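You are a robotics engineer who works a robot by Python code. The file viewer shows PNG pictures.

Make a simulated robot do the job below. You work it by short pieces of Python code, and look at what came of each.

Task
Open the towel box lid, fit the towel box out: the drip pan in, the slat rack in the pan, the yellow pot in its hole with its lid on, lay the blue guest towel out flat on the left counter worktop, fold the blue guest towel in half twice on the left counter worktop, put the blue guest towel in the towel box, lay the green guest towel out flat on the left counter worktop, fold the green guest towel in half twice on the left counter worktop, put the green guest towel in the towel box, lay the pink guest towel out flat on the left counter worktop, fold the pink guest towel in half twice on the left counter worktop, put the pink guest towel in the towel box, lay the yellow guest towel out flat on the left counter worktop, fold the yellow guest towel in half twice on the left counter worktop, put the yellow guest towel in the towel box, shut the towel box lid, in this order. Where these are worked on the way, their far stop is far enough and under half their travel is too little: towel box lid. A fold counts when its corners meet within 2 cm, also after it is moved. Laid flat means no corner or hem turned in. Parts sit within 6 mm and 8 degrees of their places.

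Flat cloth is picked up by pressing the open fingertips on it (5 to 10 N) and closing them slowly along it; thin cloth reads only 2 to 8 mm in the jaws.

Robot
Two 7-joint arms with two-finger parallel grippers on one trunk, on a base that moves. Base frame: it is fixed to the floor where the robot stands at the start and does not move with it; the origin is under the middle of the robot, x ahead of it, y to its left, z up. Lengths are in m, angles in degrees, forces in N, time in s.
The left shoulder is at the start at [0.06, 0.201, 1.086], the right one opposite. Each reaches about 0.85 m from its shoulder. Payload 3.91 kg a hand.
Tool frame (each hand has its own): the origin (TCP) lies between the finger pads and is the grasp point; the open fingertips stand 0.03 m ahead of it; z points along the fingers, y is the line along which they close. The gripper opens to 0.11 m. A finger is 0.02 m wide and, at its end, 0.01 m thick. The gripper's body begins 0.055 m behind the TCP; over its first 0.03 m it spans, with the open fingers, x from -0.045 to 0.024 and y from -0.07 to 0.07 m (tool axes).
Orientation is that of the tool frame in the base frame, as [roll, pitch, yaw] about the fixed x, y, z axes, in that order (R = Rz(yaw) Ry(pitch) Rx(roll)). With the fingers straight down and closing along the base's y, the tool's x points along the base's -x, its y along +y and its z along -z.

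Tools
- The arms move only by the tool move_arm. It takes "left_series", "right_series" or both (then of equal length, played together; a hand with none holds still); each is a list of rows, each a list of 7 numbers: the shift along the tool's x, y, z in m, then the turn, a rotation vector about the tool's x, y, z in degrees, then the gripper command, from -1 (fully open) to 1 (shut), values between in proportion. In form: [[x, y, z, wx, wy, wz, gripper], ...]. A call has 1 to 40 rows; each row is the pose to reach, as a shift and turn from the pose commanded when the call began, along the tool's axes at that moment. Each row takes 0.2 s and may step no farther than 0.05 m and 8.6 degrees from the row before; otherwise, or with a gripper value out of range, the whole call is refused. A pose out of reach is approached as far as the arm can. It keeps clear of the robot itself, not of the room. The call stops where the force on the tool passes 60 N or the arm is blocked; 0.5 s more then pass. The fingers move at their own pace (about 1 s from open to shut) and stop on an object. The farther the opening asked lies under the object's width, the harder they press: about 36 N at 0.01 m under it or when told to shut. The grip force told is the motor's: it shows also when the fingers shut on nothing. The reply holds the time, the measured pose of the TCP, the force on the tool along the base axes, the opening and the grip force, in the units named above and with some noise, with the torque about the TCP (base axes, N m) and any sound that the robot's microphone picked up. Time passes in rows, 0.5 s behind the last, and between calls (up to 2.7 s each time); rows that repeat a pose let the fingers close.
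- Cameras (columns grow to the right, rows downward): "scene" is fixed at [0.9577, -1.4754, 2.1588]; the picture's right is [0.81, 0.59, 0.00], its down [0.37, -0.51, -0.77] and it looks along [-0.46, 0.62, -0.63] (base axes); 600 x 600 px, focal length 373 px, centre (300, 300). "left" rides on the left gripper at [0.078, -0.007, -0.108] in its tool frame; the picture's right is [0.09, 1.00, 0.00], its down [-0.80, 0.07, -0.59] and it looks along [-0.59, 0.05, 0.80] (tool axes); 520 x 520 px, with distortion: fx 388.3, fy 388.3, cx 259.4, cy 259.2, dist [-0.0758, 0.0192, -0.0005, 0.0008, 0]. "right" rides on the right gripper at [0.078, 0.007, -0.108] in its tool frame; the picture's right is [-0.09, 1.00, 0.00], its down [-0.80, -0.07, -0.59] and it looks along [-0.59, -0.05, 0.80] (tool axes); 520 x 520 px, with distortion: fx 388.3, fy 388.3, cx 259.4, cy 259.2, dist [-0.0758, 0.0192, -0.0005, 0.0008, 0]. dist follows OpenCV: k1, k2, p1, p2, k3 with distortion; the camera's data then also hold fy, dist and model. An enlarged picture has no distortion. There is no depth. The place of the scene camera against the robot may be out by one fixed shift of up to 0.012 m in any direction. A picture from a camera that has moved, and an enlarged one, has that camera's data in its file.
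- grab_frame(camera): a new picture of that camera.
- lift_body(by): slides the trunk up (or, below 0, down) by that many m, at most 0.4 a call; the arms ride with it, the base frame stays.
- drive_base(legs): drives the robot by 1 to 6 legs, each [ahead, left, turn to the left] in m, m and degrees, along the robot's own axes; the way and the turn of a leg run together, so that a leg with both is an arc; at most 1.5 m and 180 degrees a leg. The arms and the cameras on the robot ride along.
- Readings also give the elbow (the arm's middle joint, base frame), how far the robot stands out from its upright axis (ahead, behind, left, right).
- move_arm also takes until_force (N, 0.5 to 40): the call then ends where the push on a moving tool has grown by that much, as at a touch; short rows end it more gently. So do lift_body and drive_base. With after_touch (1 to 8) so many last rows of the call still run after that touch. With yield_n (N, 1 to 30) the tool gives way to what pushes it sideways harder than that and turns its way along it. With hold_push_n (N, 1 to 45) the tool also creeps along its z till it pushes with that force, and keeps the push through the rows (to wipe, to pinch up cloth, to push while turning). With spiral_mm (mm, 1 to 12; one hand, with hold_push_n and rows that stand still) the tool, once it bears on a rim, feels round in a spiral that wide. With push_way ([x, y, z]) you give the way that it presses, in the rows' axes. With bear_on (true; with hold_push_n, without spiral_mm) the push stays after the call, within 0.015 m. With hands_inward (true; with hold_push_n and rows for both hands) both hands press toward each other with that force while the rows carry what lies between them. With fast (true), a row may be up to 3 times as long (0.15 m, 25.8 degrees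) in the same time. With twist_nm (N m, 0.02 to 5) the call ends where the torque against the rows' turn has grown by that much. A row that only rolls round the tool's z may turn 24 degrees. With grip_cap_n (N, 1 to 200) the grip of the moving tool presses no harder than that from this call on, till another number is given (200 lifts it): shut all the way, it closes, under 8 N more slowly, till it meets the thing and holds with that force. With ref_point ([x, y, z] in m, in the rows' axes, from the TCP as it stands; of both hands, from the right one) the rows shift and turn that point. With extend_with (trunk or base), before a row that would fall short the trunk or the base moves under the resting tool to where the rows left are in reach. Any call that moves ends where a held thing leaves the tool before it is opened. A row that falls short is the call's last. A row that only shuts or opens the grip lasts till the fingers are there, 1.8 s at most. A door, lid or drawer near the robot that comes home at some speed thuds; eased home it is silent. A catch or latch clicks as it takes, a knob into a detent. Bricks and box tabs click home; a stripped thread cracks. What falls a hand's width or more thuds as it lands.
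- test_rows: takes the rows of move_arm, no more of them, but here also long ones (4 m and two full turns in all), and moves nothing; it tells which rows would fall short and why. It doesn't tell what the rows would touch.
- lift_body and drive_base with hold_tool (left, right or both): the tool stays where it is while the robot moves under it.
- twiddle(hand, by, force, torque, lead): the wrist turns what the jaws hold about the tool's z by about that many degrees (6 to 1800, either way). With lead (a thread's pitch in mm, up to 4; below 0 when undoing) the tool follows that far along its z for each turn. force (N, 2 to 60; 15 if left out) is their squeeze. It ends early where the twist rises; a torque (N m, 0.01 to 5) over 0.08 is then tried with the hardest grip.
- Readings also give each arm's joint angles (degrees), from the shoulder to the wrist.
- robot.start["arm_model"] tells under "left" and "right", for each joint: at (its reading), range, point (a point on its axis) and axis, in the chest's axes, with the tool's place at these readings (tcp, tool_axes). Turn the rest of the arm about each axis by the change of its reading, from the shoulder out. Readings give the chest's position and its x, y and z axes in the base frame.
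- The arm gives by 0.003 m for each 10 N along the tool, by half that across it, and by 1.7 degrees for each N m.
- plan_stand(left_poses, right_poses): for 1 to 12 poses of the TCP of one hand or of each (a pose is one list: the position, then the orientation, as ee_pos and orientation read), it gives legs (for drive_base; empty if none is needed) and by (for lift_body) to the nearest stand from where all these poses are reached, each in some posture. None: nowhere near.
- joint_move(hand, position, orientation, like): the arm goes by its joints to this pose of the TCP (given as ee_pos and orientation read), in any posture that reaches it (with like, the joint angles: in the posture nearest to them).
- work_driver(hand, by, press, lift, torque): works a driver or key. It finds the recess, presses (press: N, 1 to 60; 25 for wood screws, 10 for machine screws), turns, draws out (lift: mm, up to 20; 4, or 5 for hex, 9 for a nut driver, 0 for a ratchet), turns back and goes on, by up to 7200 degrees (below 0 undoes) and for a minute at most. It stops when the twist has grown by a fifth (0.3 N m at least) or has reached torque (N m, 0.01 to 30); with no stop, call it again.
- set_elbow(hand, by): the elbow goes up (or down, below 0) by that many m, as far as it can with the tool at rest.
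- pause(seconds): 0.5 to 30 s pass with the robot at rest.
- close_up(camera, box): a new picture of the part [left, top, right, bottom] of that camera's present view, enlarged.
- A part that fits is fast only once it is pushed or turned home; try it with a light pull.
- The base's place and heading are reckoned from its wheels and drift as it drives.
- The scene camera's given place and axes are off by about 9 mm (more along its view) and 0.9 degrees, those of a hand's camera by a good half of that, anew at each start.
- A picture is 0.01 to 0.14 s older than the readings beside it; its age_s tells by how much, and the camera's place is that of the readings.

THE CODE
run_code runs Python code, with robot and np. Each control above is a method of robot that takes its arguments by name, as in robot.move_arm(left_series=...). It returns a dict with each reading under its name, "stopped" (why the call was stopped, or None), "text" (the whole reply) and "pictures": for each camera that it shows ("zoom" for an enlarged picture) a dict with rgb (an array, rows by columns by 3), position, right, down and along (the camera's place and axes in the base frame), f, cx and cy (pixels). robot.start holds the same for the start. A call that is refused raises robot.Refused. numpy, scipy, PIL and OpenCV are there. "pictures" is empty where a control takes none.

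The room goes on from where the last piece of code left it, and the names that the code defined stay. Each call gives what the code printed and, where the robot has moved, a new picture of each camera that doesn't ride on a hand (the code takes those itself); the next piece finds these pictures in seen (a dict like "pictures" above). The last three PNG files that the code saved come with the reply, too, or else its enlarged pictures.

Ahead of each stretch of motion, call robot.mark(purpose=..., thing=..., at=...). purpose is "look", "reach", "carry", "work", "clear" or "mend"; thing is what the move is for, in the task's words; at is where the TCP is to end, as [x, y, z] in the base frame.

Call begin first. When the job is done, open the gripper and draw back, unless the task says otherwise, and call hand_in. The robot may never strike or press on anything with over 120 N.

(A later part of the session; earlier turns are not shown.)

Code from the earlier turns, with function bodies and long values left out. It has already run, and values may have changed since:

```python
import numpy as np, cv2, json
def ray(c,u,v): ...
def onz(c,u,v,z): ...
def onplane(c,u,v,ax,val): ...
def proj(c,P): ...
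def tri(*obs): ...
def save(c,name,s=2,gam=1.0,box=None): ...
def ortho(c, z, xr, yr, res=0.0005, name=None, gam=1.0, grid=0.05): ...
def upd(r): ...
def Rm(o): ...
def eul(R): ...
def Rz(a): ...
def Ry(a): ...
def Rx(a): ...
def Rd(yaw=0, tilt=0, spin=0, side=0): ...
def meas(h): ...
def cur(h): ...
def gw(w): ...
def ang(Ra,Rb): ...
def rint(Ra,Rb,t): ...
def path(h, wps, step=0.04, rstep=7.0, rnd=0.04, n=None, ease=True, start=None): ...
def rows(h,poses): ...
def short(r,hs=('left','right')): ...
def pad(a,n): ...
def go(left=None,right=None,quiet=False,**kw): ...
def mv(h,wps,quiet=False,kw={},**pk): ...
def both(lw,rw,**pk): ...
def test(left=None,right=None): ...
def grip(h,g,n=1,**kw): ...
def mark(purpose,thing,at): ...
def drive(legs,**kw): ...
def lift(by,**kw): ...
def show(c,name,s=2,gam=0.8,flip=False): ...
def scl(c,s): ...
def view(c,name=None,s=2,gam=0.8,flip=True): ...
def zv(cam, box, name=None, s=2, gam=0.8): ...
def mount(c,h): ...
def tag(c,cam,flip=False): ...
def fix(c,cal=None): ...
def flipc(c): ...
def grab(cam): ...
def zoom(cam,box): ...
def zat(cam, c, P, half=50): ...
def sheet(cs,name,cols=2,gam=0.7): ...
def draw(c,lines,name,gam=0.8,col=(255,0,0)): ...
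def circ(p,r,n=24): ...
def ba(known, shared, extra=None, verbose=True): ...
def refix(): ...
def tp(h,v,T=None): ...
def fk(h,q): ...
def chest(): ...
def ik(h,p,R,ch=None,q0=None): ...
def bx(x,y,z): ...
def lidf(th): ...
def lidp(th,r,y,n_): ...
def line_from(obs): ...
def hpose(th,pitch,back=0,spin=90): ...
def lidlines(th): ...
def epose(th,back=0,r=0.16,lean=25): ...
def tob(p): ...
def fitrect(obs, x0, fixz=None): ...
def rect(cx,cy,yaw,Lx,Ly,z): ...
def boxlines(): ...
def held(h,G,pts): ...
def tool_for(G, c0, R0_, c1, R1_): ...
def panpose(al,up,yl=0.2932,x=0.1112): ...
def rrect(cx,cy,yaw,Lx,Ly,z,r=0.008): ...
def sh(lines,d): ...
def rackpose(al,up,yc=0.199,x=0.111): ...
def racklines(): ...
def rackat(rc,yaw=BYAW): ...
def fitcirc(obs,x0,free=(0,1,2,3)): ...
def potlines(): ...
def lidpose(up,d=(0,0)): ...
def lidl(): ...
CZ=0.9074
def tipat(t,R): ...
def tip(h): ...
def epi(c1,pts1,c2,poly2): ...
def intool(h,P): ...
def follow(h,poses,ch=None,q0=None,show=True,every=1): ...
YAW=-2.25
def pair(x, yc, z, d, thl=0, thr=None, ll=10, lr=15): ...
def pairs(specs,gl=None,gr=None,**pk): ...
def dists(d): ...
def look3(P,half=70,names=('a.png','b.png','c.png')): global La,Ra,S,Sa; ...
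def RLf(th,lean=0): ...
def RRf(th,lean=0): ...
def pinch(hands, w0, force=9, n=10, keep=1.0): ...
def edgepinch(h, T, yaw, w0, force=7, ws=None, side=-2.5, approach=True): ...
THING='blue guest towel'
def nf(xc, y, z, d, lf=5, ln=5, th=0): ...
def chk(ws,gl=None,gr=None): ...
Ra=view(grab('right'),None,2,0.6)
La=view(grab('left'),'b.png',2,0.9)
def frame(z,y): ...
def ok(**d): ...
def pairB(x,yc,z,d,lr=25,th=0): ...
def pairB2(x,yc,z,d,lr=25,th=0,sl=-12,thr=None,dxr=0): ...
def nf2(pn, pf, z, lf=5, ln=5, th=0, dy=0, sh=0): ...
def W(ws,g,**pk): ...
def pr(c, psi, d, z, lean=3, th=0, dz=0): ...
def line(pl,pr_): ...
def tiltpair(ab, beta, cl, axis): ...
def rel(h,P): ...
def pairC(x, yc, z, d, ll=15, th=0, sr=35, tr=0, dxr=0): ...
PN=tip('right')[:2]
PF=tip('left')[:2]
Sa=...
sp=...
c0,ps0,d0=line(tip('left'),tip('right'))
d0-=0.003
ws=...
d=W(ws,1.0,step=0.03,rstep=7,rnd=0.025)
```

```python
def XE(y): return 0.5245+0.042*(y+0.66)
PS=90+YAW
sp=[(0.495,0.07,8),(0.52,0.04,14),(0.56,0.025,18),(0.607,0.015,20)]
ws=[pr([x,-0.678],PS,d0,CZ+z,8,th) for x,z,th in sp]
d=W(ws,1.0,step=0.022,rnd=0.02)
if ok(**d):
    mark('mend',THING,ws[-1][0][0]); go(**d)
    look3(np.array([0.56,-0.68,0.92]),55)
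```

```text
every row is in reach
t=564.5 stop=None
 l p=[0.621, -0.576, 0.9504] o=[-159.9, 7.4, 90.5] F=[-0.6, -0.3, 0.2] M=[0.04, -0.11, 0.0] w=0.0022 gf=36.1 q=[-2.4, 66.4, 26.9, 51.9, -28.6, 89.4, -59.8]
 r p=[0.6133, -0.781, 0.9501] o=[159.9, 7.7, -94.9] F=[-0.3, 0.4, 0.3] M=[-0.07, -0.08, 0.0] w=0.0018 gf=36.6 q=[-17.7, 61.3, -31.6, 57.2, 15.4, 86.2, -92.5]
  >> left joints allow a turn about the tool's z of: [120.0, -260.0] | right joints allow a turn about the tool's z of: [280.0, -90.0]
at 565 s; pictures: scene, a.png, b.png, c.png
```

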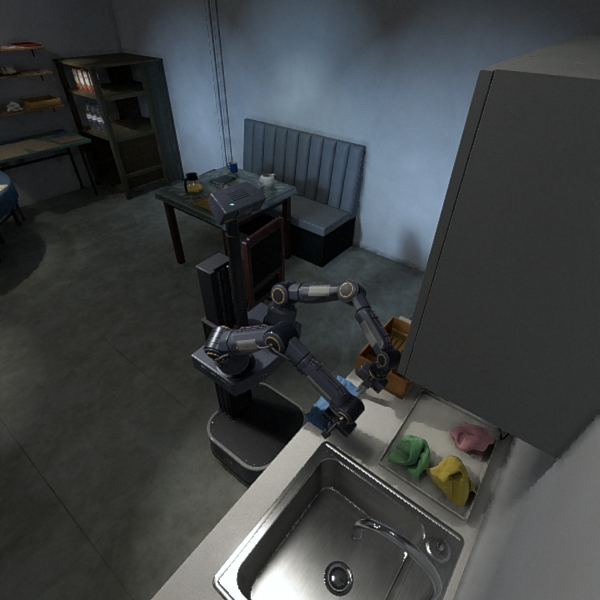

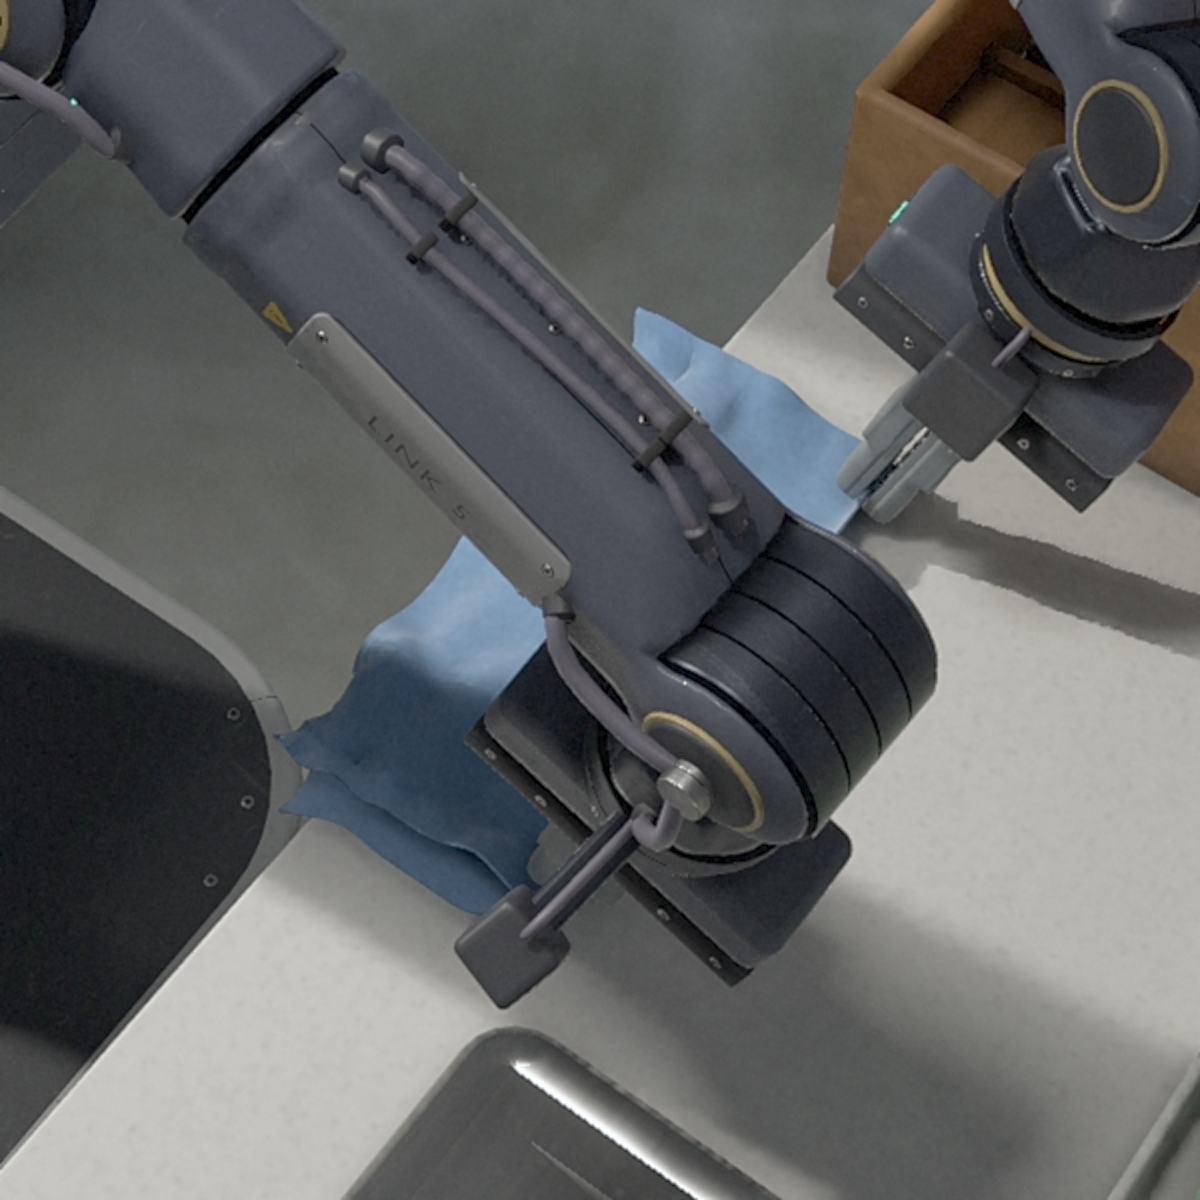

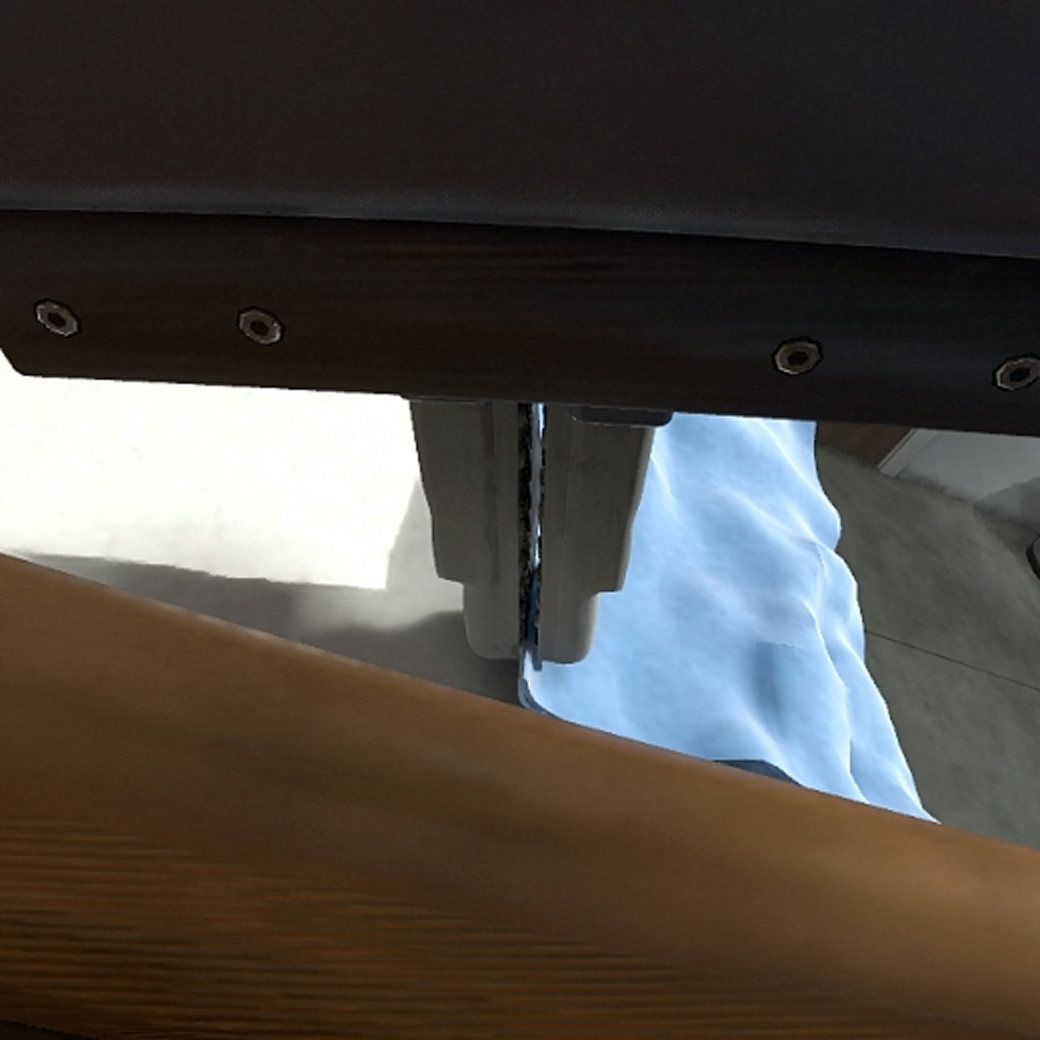

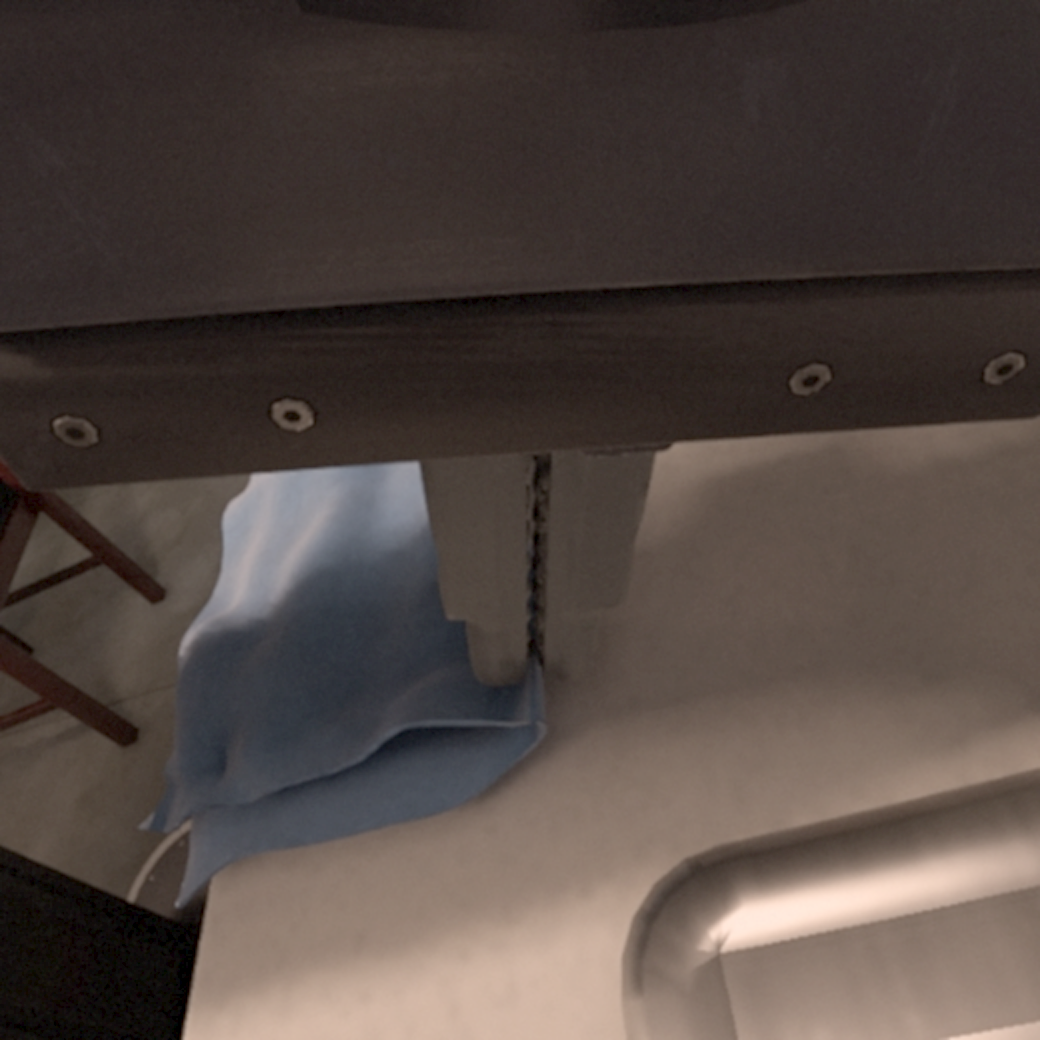

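```python
print('R top',tri((Ra,138,826),(Sa,272,736)),'R bot',tri((Ra,176,906),(Sa,279,810)),'L top',onz(Sa,637,307,CZ+0.01))
a,b=ws[-1]
ws=[pr([0.62,-0.678],PS,d0,CZ+0.026,8,20),pr([0.605,-0.678],PS,d0,CZ+0.065,6,8),pr([0.52,-0.675],PS,0.205,CZ+0.06,4,-30),pr([0.465,-0.672],PS,0.21,CZ+0.012,3,-55)]
d=W(ws,[gw(0.018),gw(0.025),gw(0.032),gw(0.036)],step=0.03,rstep=7,rnd=0.025)
if ok(**d):
    mark('mend',THING,ws[-1][0][0])
    go(left=[a+(gw(0.018),)],right=[b+(gw(0.018),)],quiet=True)
    go(**d)
    look3(np.array([0.54,-0.68,0.92]),55)
```

```text
R top (array([ 0.4932, -0.7847,  0.9059]), [0.0036, 0.0036]) R bot (array([ 0.5124, -0.8085,  0.9084]), [0.0035, 0.0035]) L top [ 0.5001 -0.5585  0.9174]
every row is in reach
t=568.7 stop=None
 l p=[0.445, -0.5647, 0.9367] o=[124.8, 1.7, 85.2] F=[-0.2, 0.2, 0.0] M=[0.0, -0.02, -0.02] w=0.0360 gf=0.0 q=[-27.8, 47.0, 8.6, 142.9, -137.0, 67.6, 70.0]
 r p=[0.4357, -0.7777, 0.9367] o=[-125.1, 1.9, -89.8] F=[1.2, 0.2, -0.5] M=[-0.02, 0.07, -0.05] w=0.0360 gf=0.1 q=[-43.8, 46.3, -38.1, 151.5, 5.0, -59.7, -78.5]
  >> left joints allow a turn about the tool's z of: [300.0, -170.0] | right joints allow a turn about the tool's z of: [360.0, -110.0]
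at 569 s; pictures: scene, a.png, b.png, c.png
```

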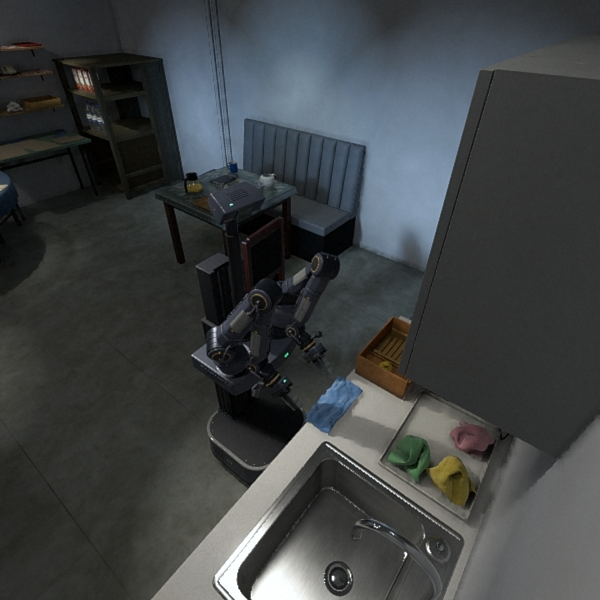

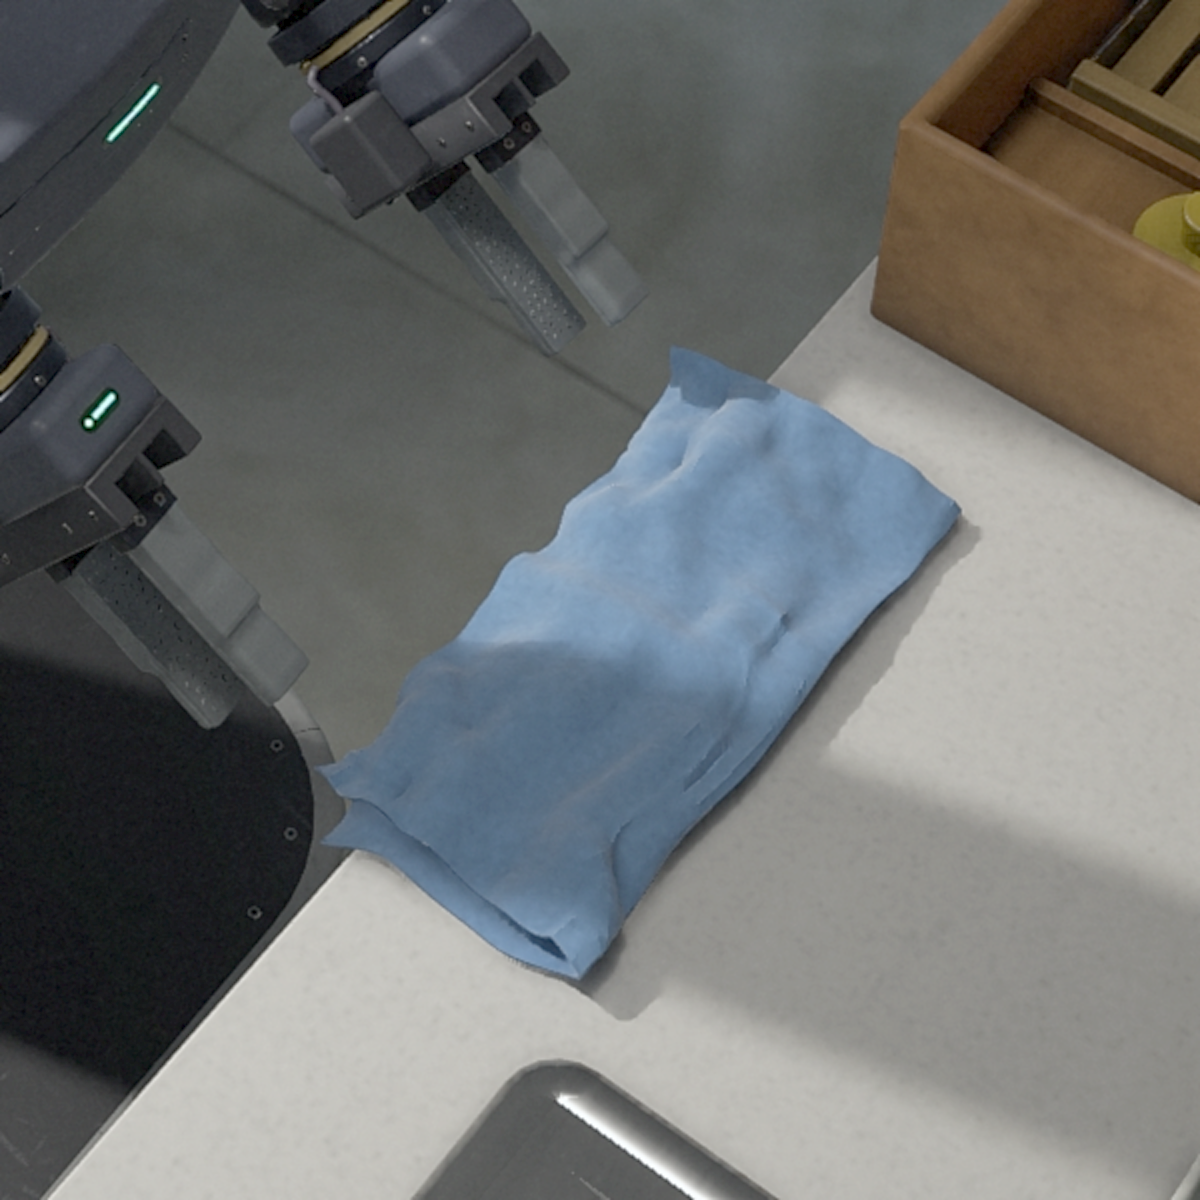

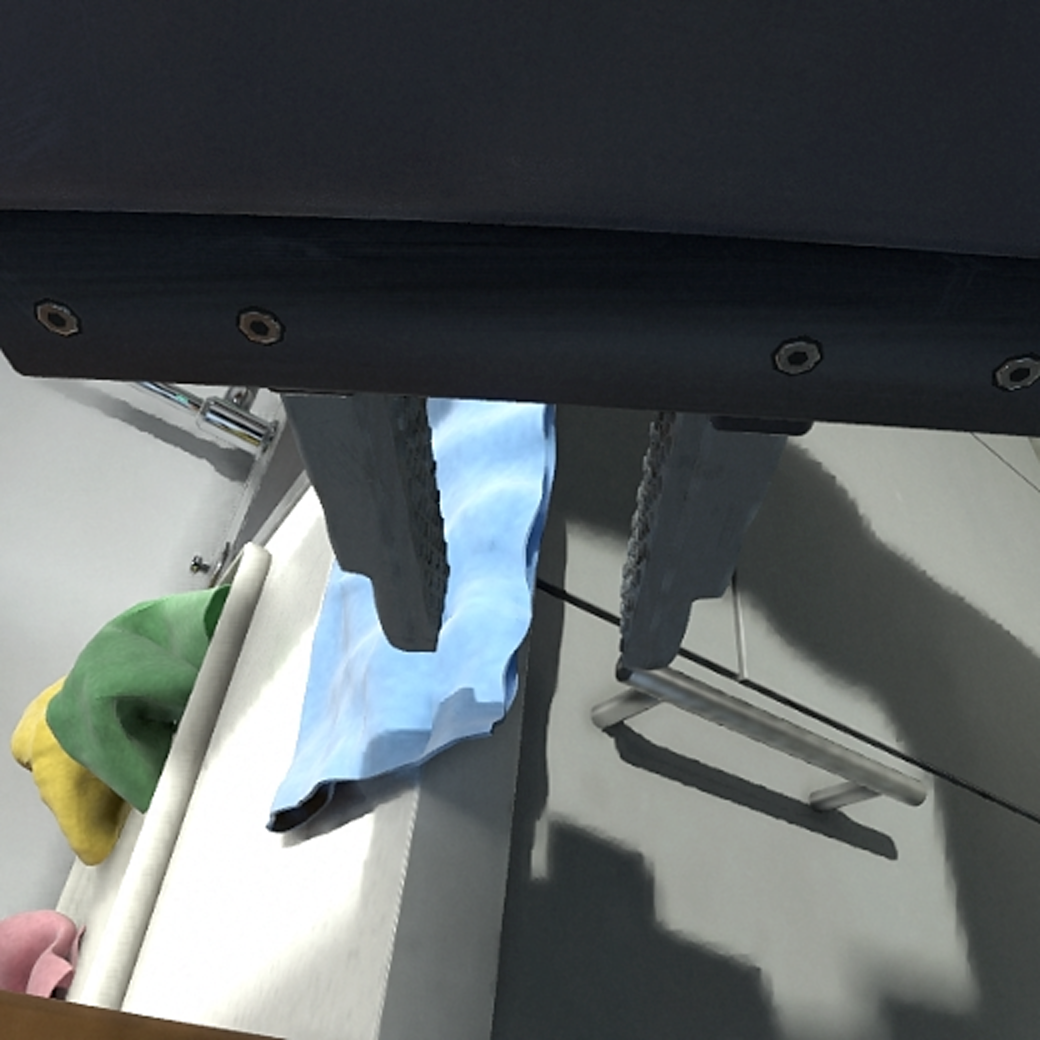

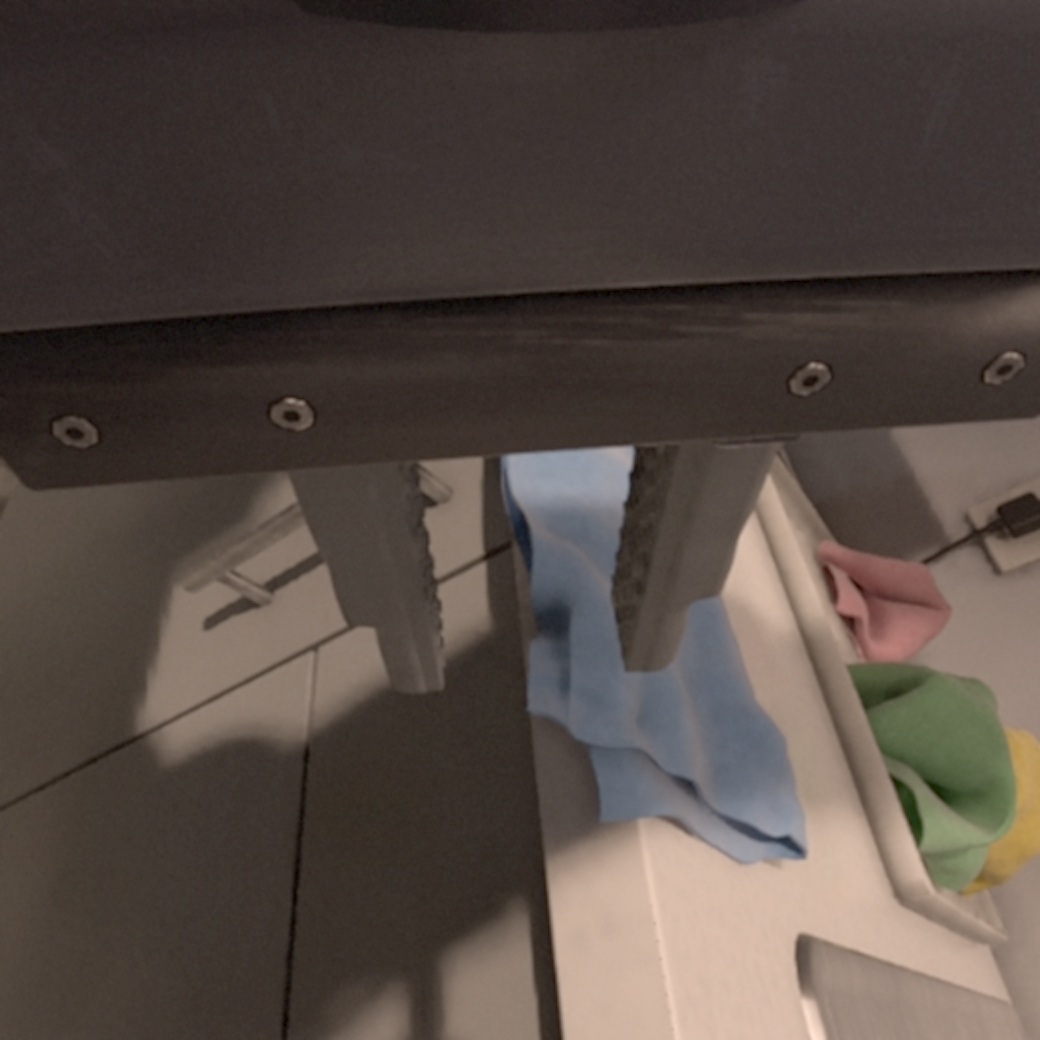

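```python
Lz=zv('left',[330,590,590,850],'b.png',2,0.7); Rz_=zv('right',[470,620,730,880],'c.png',2,0.6)
print('L top',tri((La,493,732),(Sa,671,347)))
print('R top',tri((Ra,528,710),(Sa,315,768)),'R bot',tri((Ra,601,821),(Sa,322,844)))
```

```text
L top (array([ 0.4963, -0.5564,  0.9089]), [0.0011, 0.0011])
R top (array([ 0.4887, -0.78  ,  0.8979]), [0.0038, 0.0038]) R bot (array([ 0.5099, -0.8045,  0.9011]), [0.0041, 0.0041])
at 569 s; pictures: b.png, c.png
```

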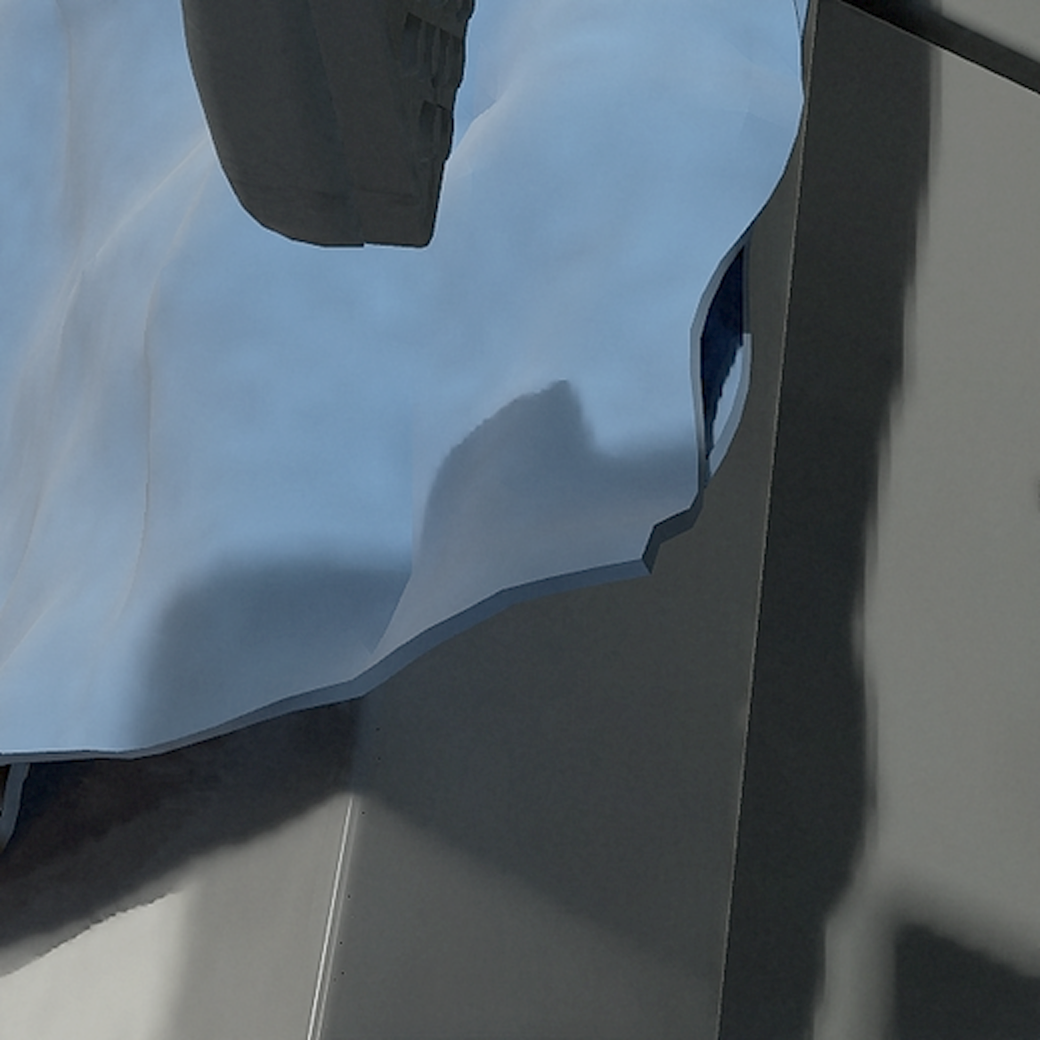

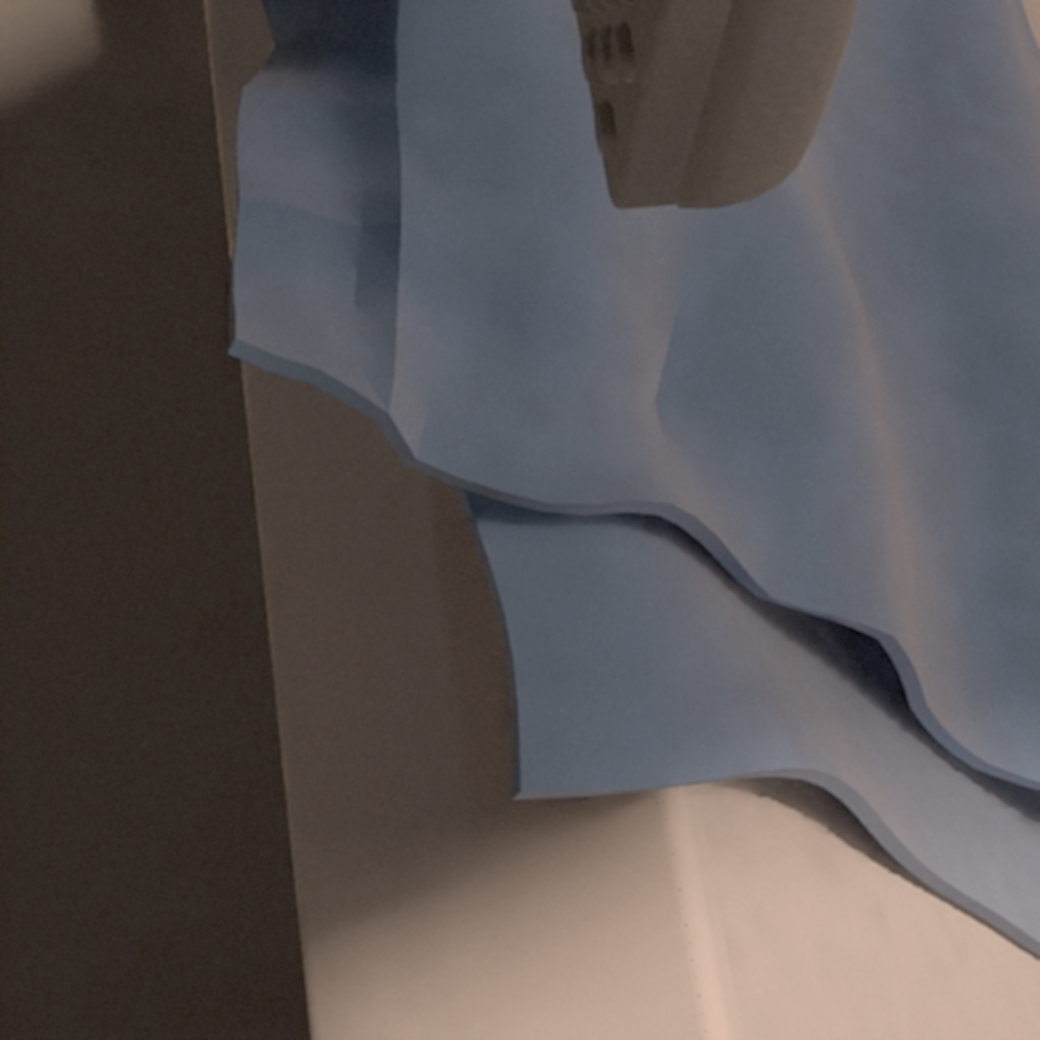

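```python
def RH(h,th,lean=3,psi=None):
    psi=PS if psi is None else psi
    return Rz(psi)@Rx(th)@Rd(-180 if h=='left' else 0,lean)
def lowpad(h,P,w,th=-55,lean=3,psi=None):
    # pose whose lower pad's tip is at P, jaws open by w
    R=RH(h,th,lean,psi); n=R[:,1]*np.sign(R[2,1])
    return (tipat(np.array(P)+n*w/2,R),R,gw(w) if w>0.003 else 1.0)
PL=np.array([0.511,-0.563]); PR=np.array([0.502,-0.769])
d=both([lowpad('left',[0.478,PL[1],0.891],0.05),lowpad('left',[*PL,0.891],0.05),lowpad('left',[*PL,0.917],0.05)],
       [lowpad('right',[0.468,PR[1],0.884],0.05),lowpad('right',[*PR,0.884],0.05),lowpad('right',[*PR,0.913],0.05)],step=0.014,rnd=0.005)
if ok(**d):
    mark('mend',THING,d['left'][-1][0]); go(**d)
    S=grab('scene'); Sa=view(zat('scene',S,np.array([0.54,-0.68,0.92]),50),'a.png',2,0.6,flip=False)
    Lz=zv('left',[380,470,780,870],'b.png',2,0.7); Rz_=zv('right',[280,470,680,870],'c.png',2,0.6)
```

```text
every row is in reach
t=570.8 stop=None
 l p=[0.501, -0.5616, 0.9544] o=[125.0, 1.6, 85.2] F=[0.1, 0.0, -0.1] M=[0.0, 0.0, 0.0] w=0.0504 gf=0.0 q=[-23.4, 41.2, 5.8, 135.2, -138.8, 55.7, 61.2]
 r p=[0.4914, -0.77, 0.9505] o=[-125.0, 1.4, -89.7] F=[0.7, -0.1, -0.7] M=[0.0, 0.01, -0.03] w=0.0500 gf=0.1 q=[-46.0, 42.7, -40.5, 141.5, 5.3, -46.3, -81.2]
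  >> left joints allow a turn about the tool's z of: [280.0, -190.0] | right joints allow a turn about the tool's z of: [360.0, -140.0]
at 571 s; pictures: scene, a.png, b.png, c.png
```

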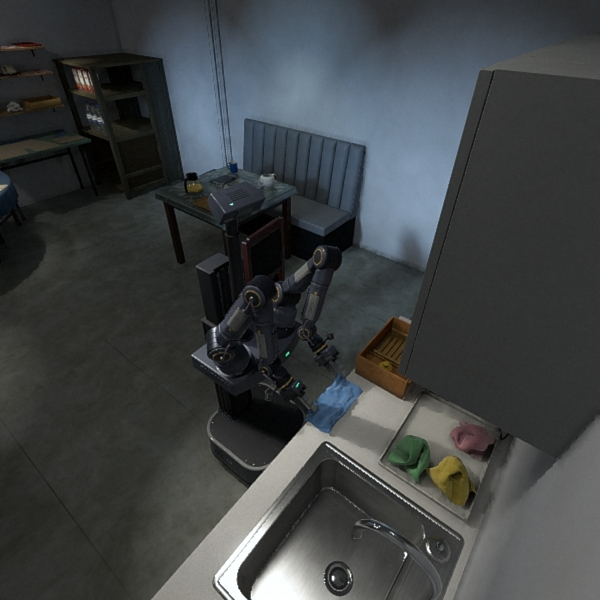

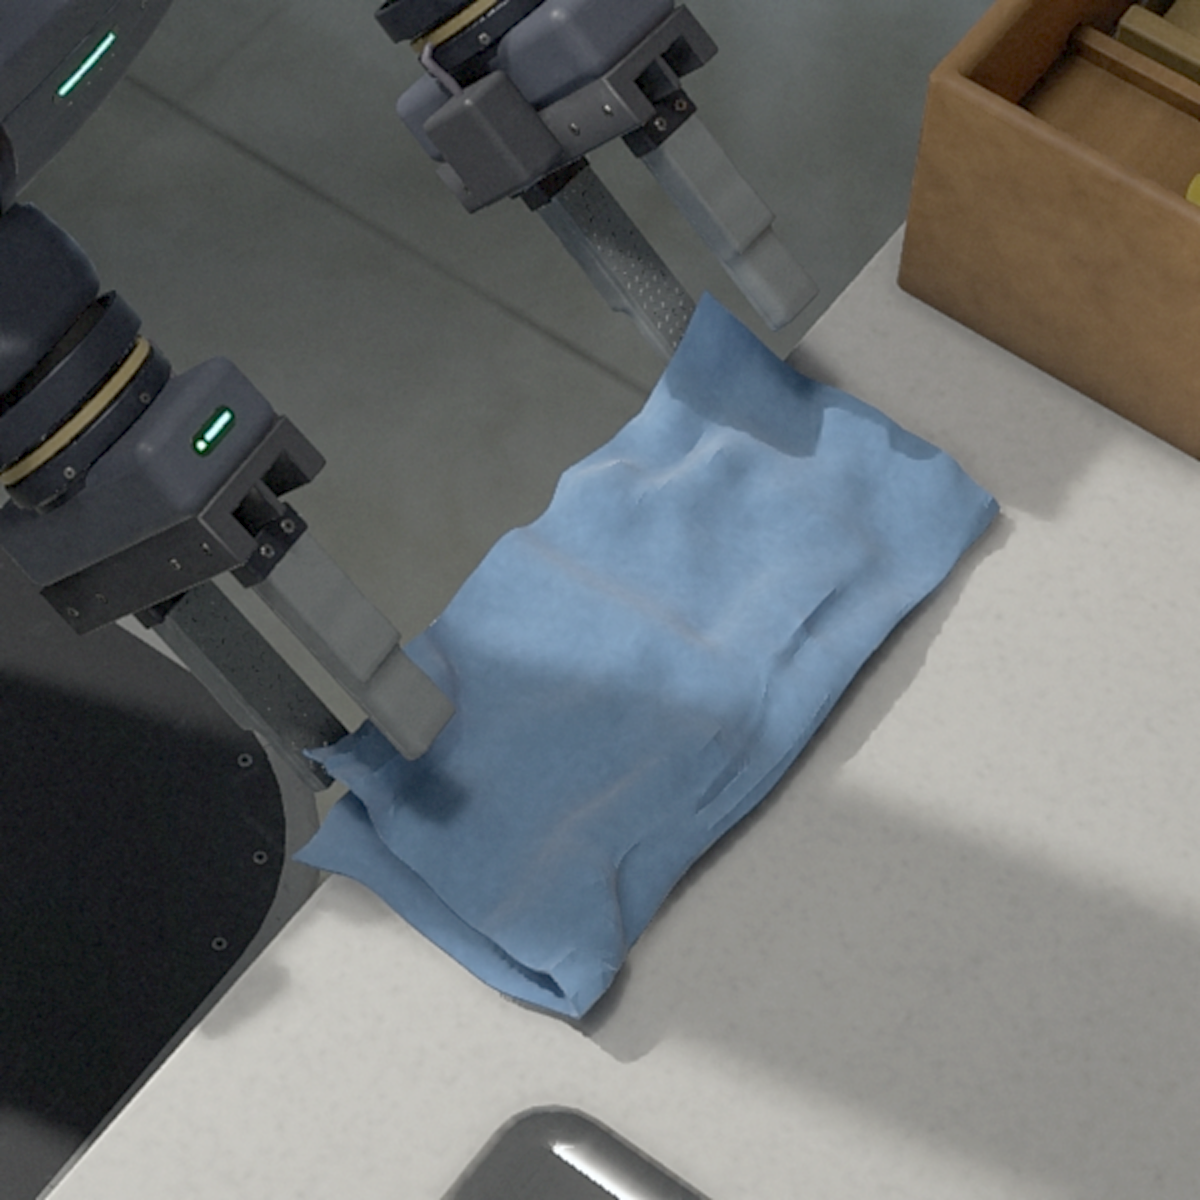

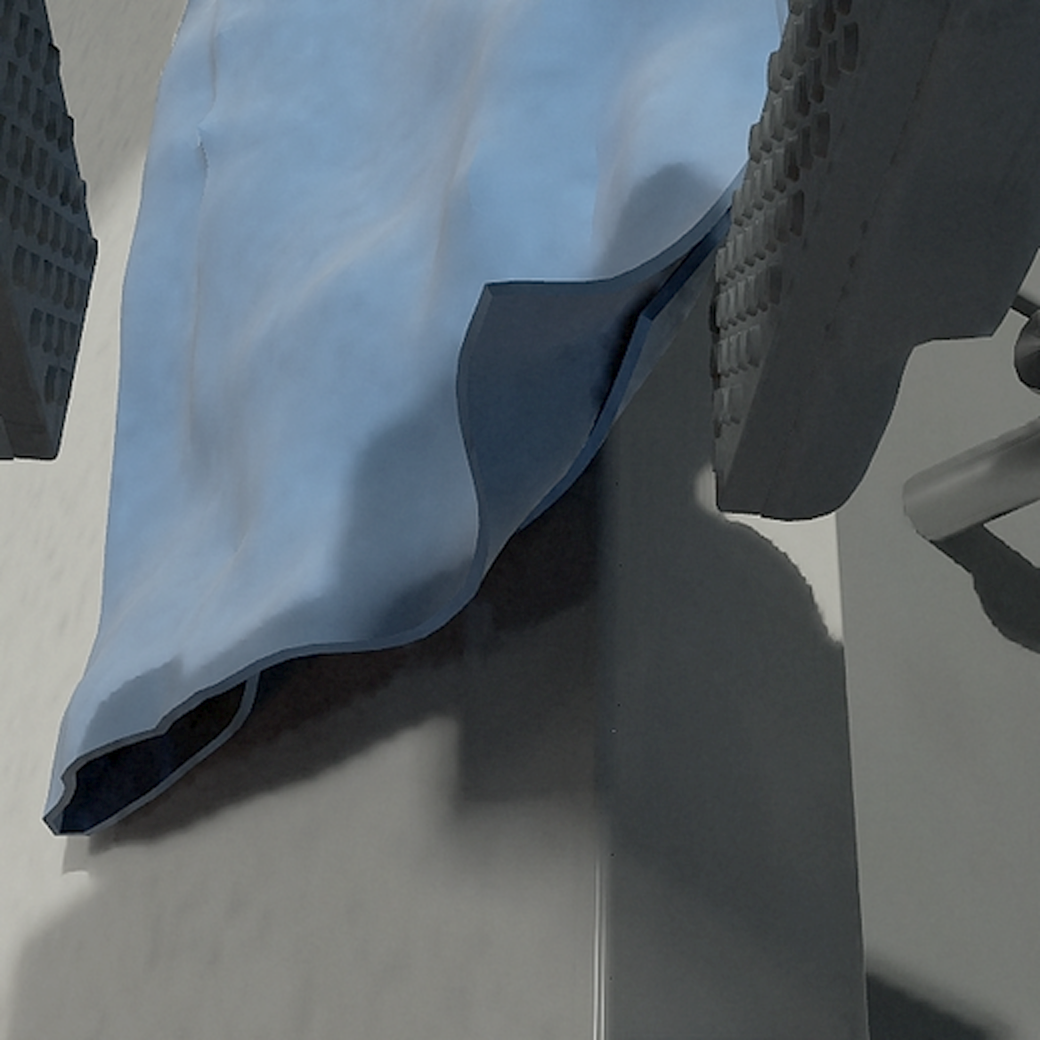

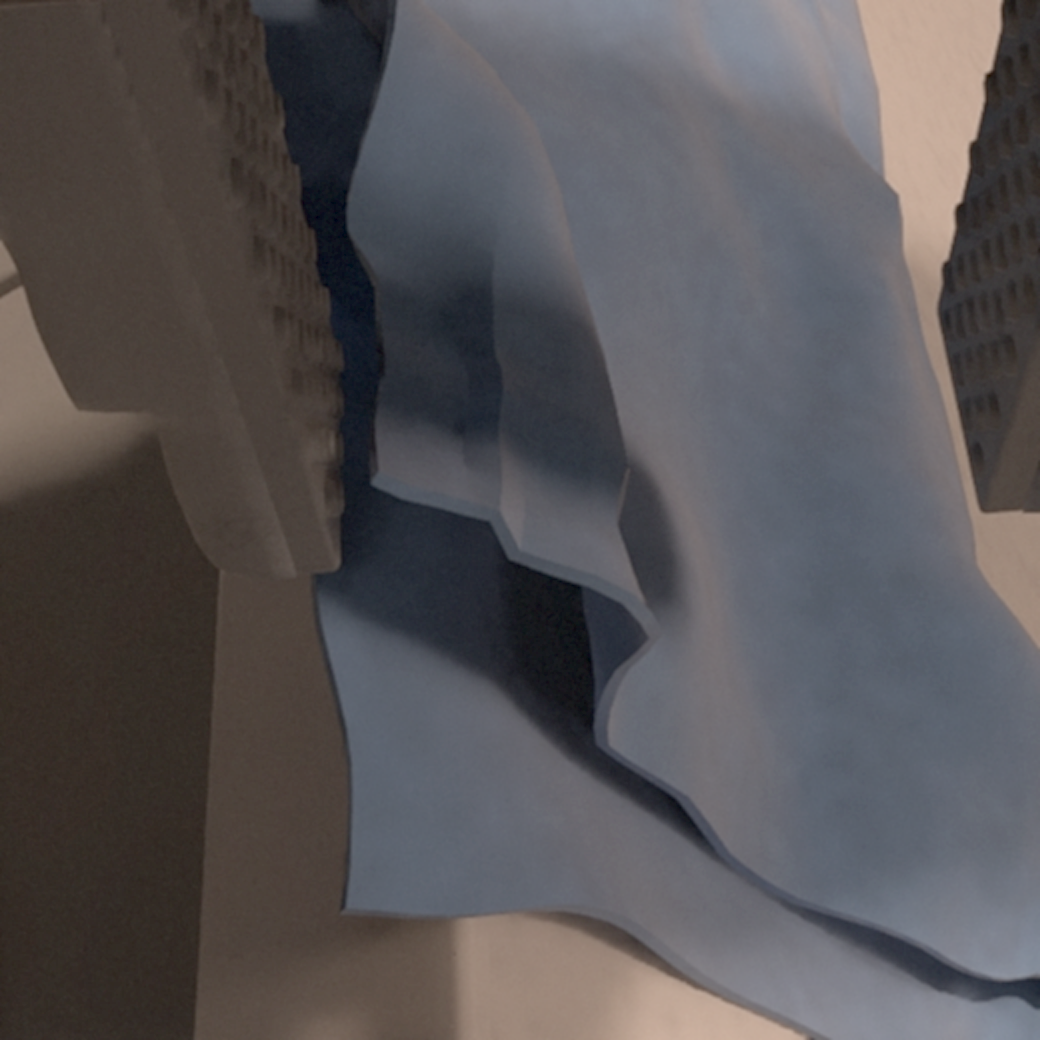

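```python
LT=tri((Lz,487,285),(Sa,707,291)); RT=tri((Rz_,373,482),(Sa,303,752)); RB=tri((Rz_,343,911),(Sa,293,858))
print('LT',LT,rel('left',LT[0])); print('RT',RT,rel('right',RT[0])); print('RB',RB)
p,R=meas('left')
for yy in (-0.022,-0.019,-0.016,-0.012):
    n=R[:,1]*np.sign(R[2,1]); 
    q=onplane(Lz,648,315,tip('left')+n*yy,n) ; print(yy,q,rel('left',q))
```

```text
LT (array([ 0.5088, -0.5635,  0.9409]), [0.0002, 0.0002]) [ -0.8  -6.6 -15.8]
RT (array([ 0.4944, -0.7798,  0.9206]), [0.0036, 0.0036]) [ 10.5  22.6 -10.5]
RB (array([ 0.5088, -0.8038,  0.9038]), [0.0035, 0.0035])
Traceback (most recent call last):
  File "code257", line 6, in <module>
    q=onplane(Lz,648,315,tip('left')+n*yy,n) ; print(yy,q,rel('left',q))
IndexError: arrays used as indices must be of integer (or boolean) type
at 571 s; pictures: none, as the robot has not moved
```

```python
def onpl(c,u,v,P,n):
    o=np.array(c['position']); q=onz(c,u,v,o[2]-1.0 if True else 0); dvec=q-o
    return o+dvec*((np.array(P)-o)@n)/(dvec@n)
p,R=meas('left')
for yy in (-0.022,-0.019,-0.016,-0.012):
    q=onpl(Lz,648,315,tip('left')+R[:,1]*yy,R[:,1]); print(yy,q,rel('left',q))
for uv in [(700,240),(600,435),(520,530)]:
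    q=onpl(Lz,*uv,tip('left')+R[:,1]*-0.019,R[:,1]); print(uv,q,rel('left',q))
```

```text
-0.022 [ 0.5242 -0.5833  0.9106] [-18.5 -22.   15.9]
-0.019 [ 0.5063 -0.5655  0.9274] [ -2.7 -19.   -9.9]
-0.016 [ 0.4883 -0.5477  0.9442] [ 13.1 -16.  -35.7]
-0.012 [ 0.4643 -0.5239  0.9666] [ 34.1 -12.  -70. ]
(700, 240) [ 0.4848 -0.5521  0.9429] [  8.4 -19.  -37.4]
(600, 435) [ 0.5371 -0.5788  0.9054] [-12.8 -19.   29. ]
(520, 530) [ 0.6568 -0.6528  0.8193] [-74.1 -19.  182.1]
at 571 s; pictures: none, as the robot has not moved
```

```python
PL2=np.array([0.516,-0.569,0.920]); PR2=np.array([0.504,-0.770,0.917])
L=[lowpad('left',[0.515,-0.568,0.917],0.05)]+[lowpad('left',PL2,w) for w in (0.036,0.022,0.010)]+[lowpad('left',PL2+[0,0,0.002],0.0)]*2
Rr_=[lowpad('right',[0.503,-0.770,0.914],0.05)]+[lowpad('right',PR2,w) for w in (0.036,0.022,0.010)]+[lowpad('right',PR2+[0,0,0.002],0.0)]*2
mark('mend',THING,L[-1][0]); go(left=L,right=Rr_)
S=grab('scene'); Sa=view(zat('scene',S,np.array([0.54,-0.68,0.92]),50),'a.png',2,0.6,flip=False)
Lz=zv('left',[330,470,730,870],'b.png',2,0.7); Rz_=zv('right',[380,500,780,900],'c.png',2,0.6)
```

```text
t=572.4 stop=None
 l p=[0.4919, -0.5669, 0.9388] o=[125.2, 1.6, 85.2] F=[0.0, 0.1, 0.1] M=[-0.01, 0.01, -0.01] w=0.0029 gf=6.4 q=[-23.7, 45.1, 6.4, 135.7, -139.7, 59.4, 63.9]
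 r p=[0.4793, -0.7708, 0.9358] o=[-124.7, 1.7, -89.8] F=[1.1, -0.1, -0.7] M=[0.01, 0.03, -0.02] w=0.0022 gf=10.0 q=[-43.8, 46.5, -38.6, 143.5, 5.1, -52.3, -79.1]
  >> left joints allow a turn about the tool's z of: [290.0, -180.0] | right joints allow a turn about the tool's z of: [360.0, -130.0]
at 572 s; pictures: scene, a.png, b.png, c.png
```

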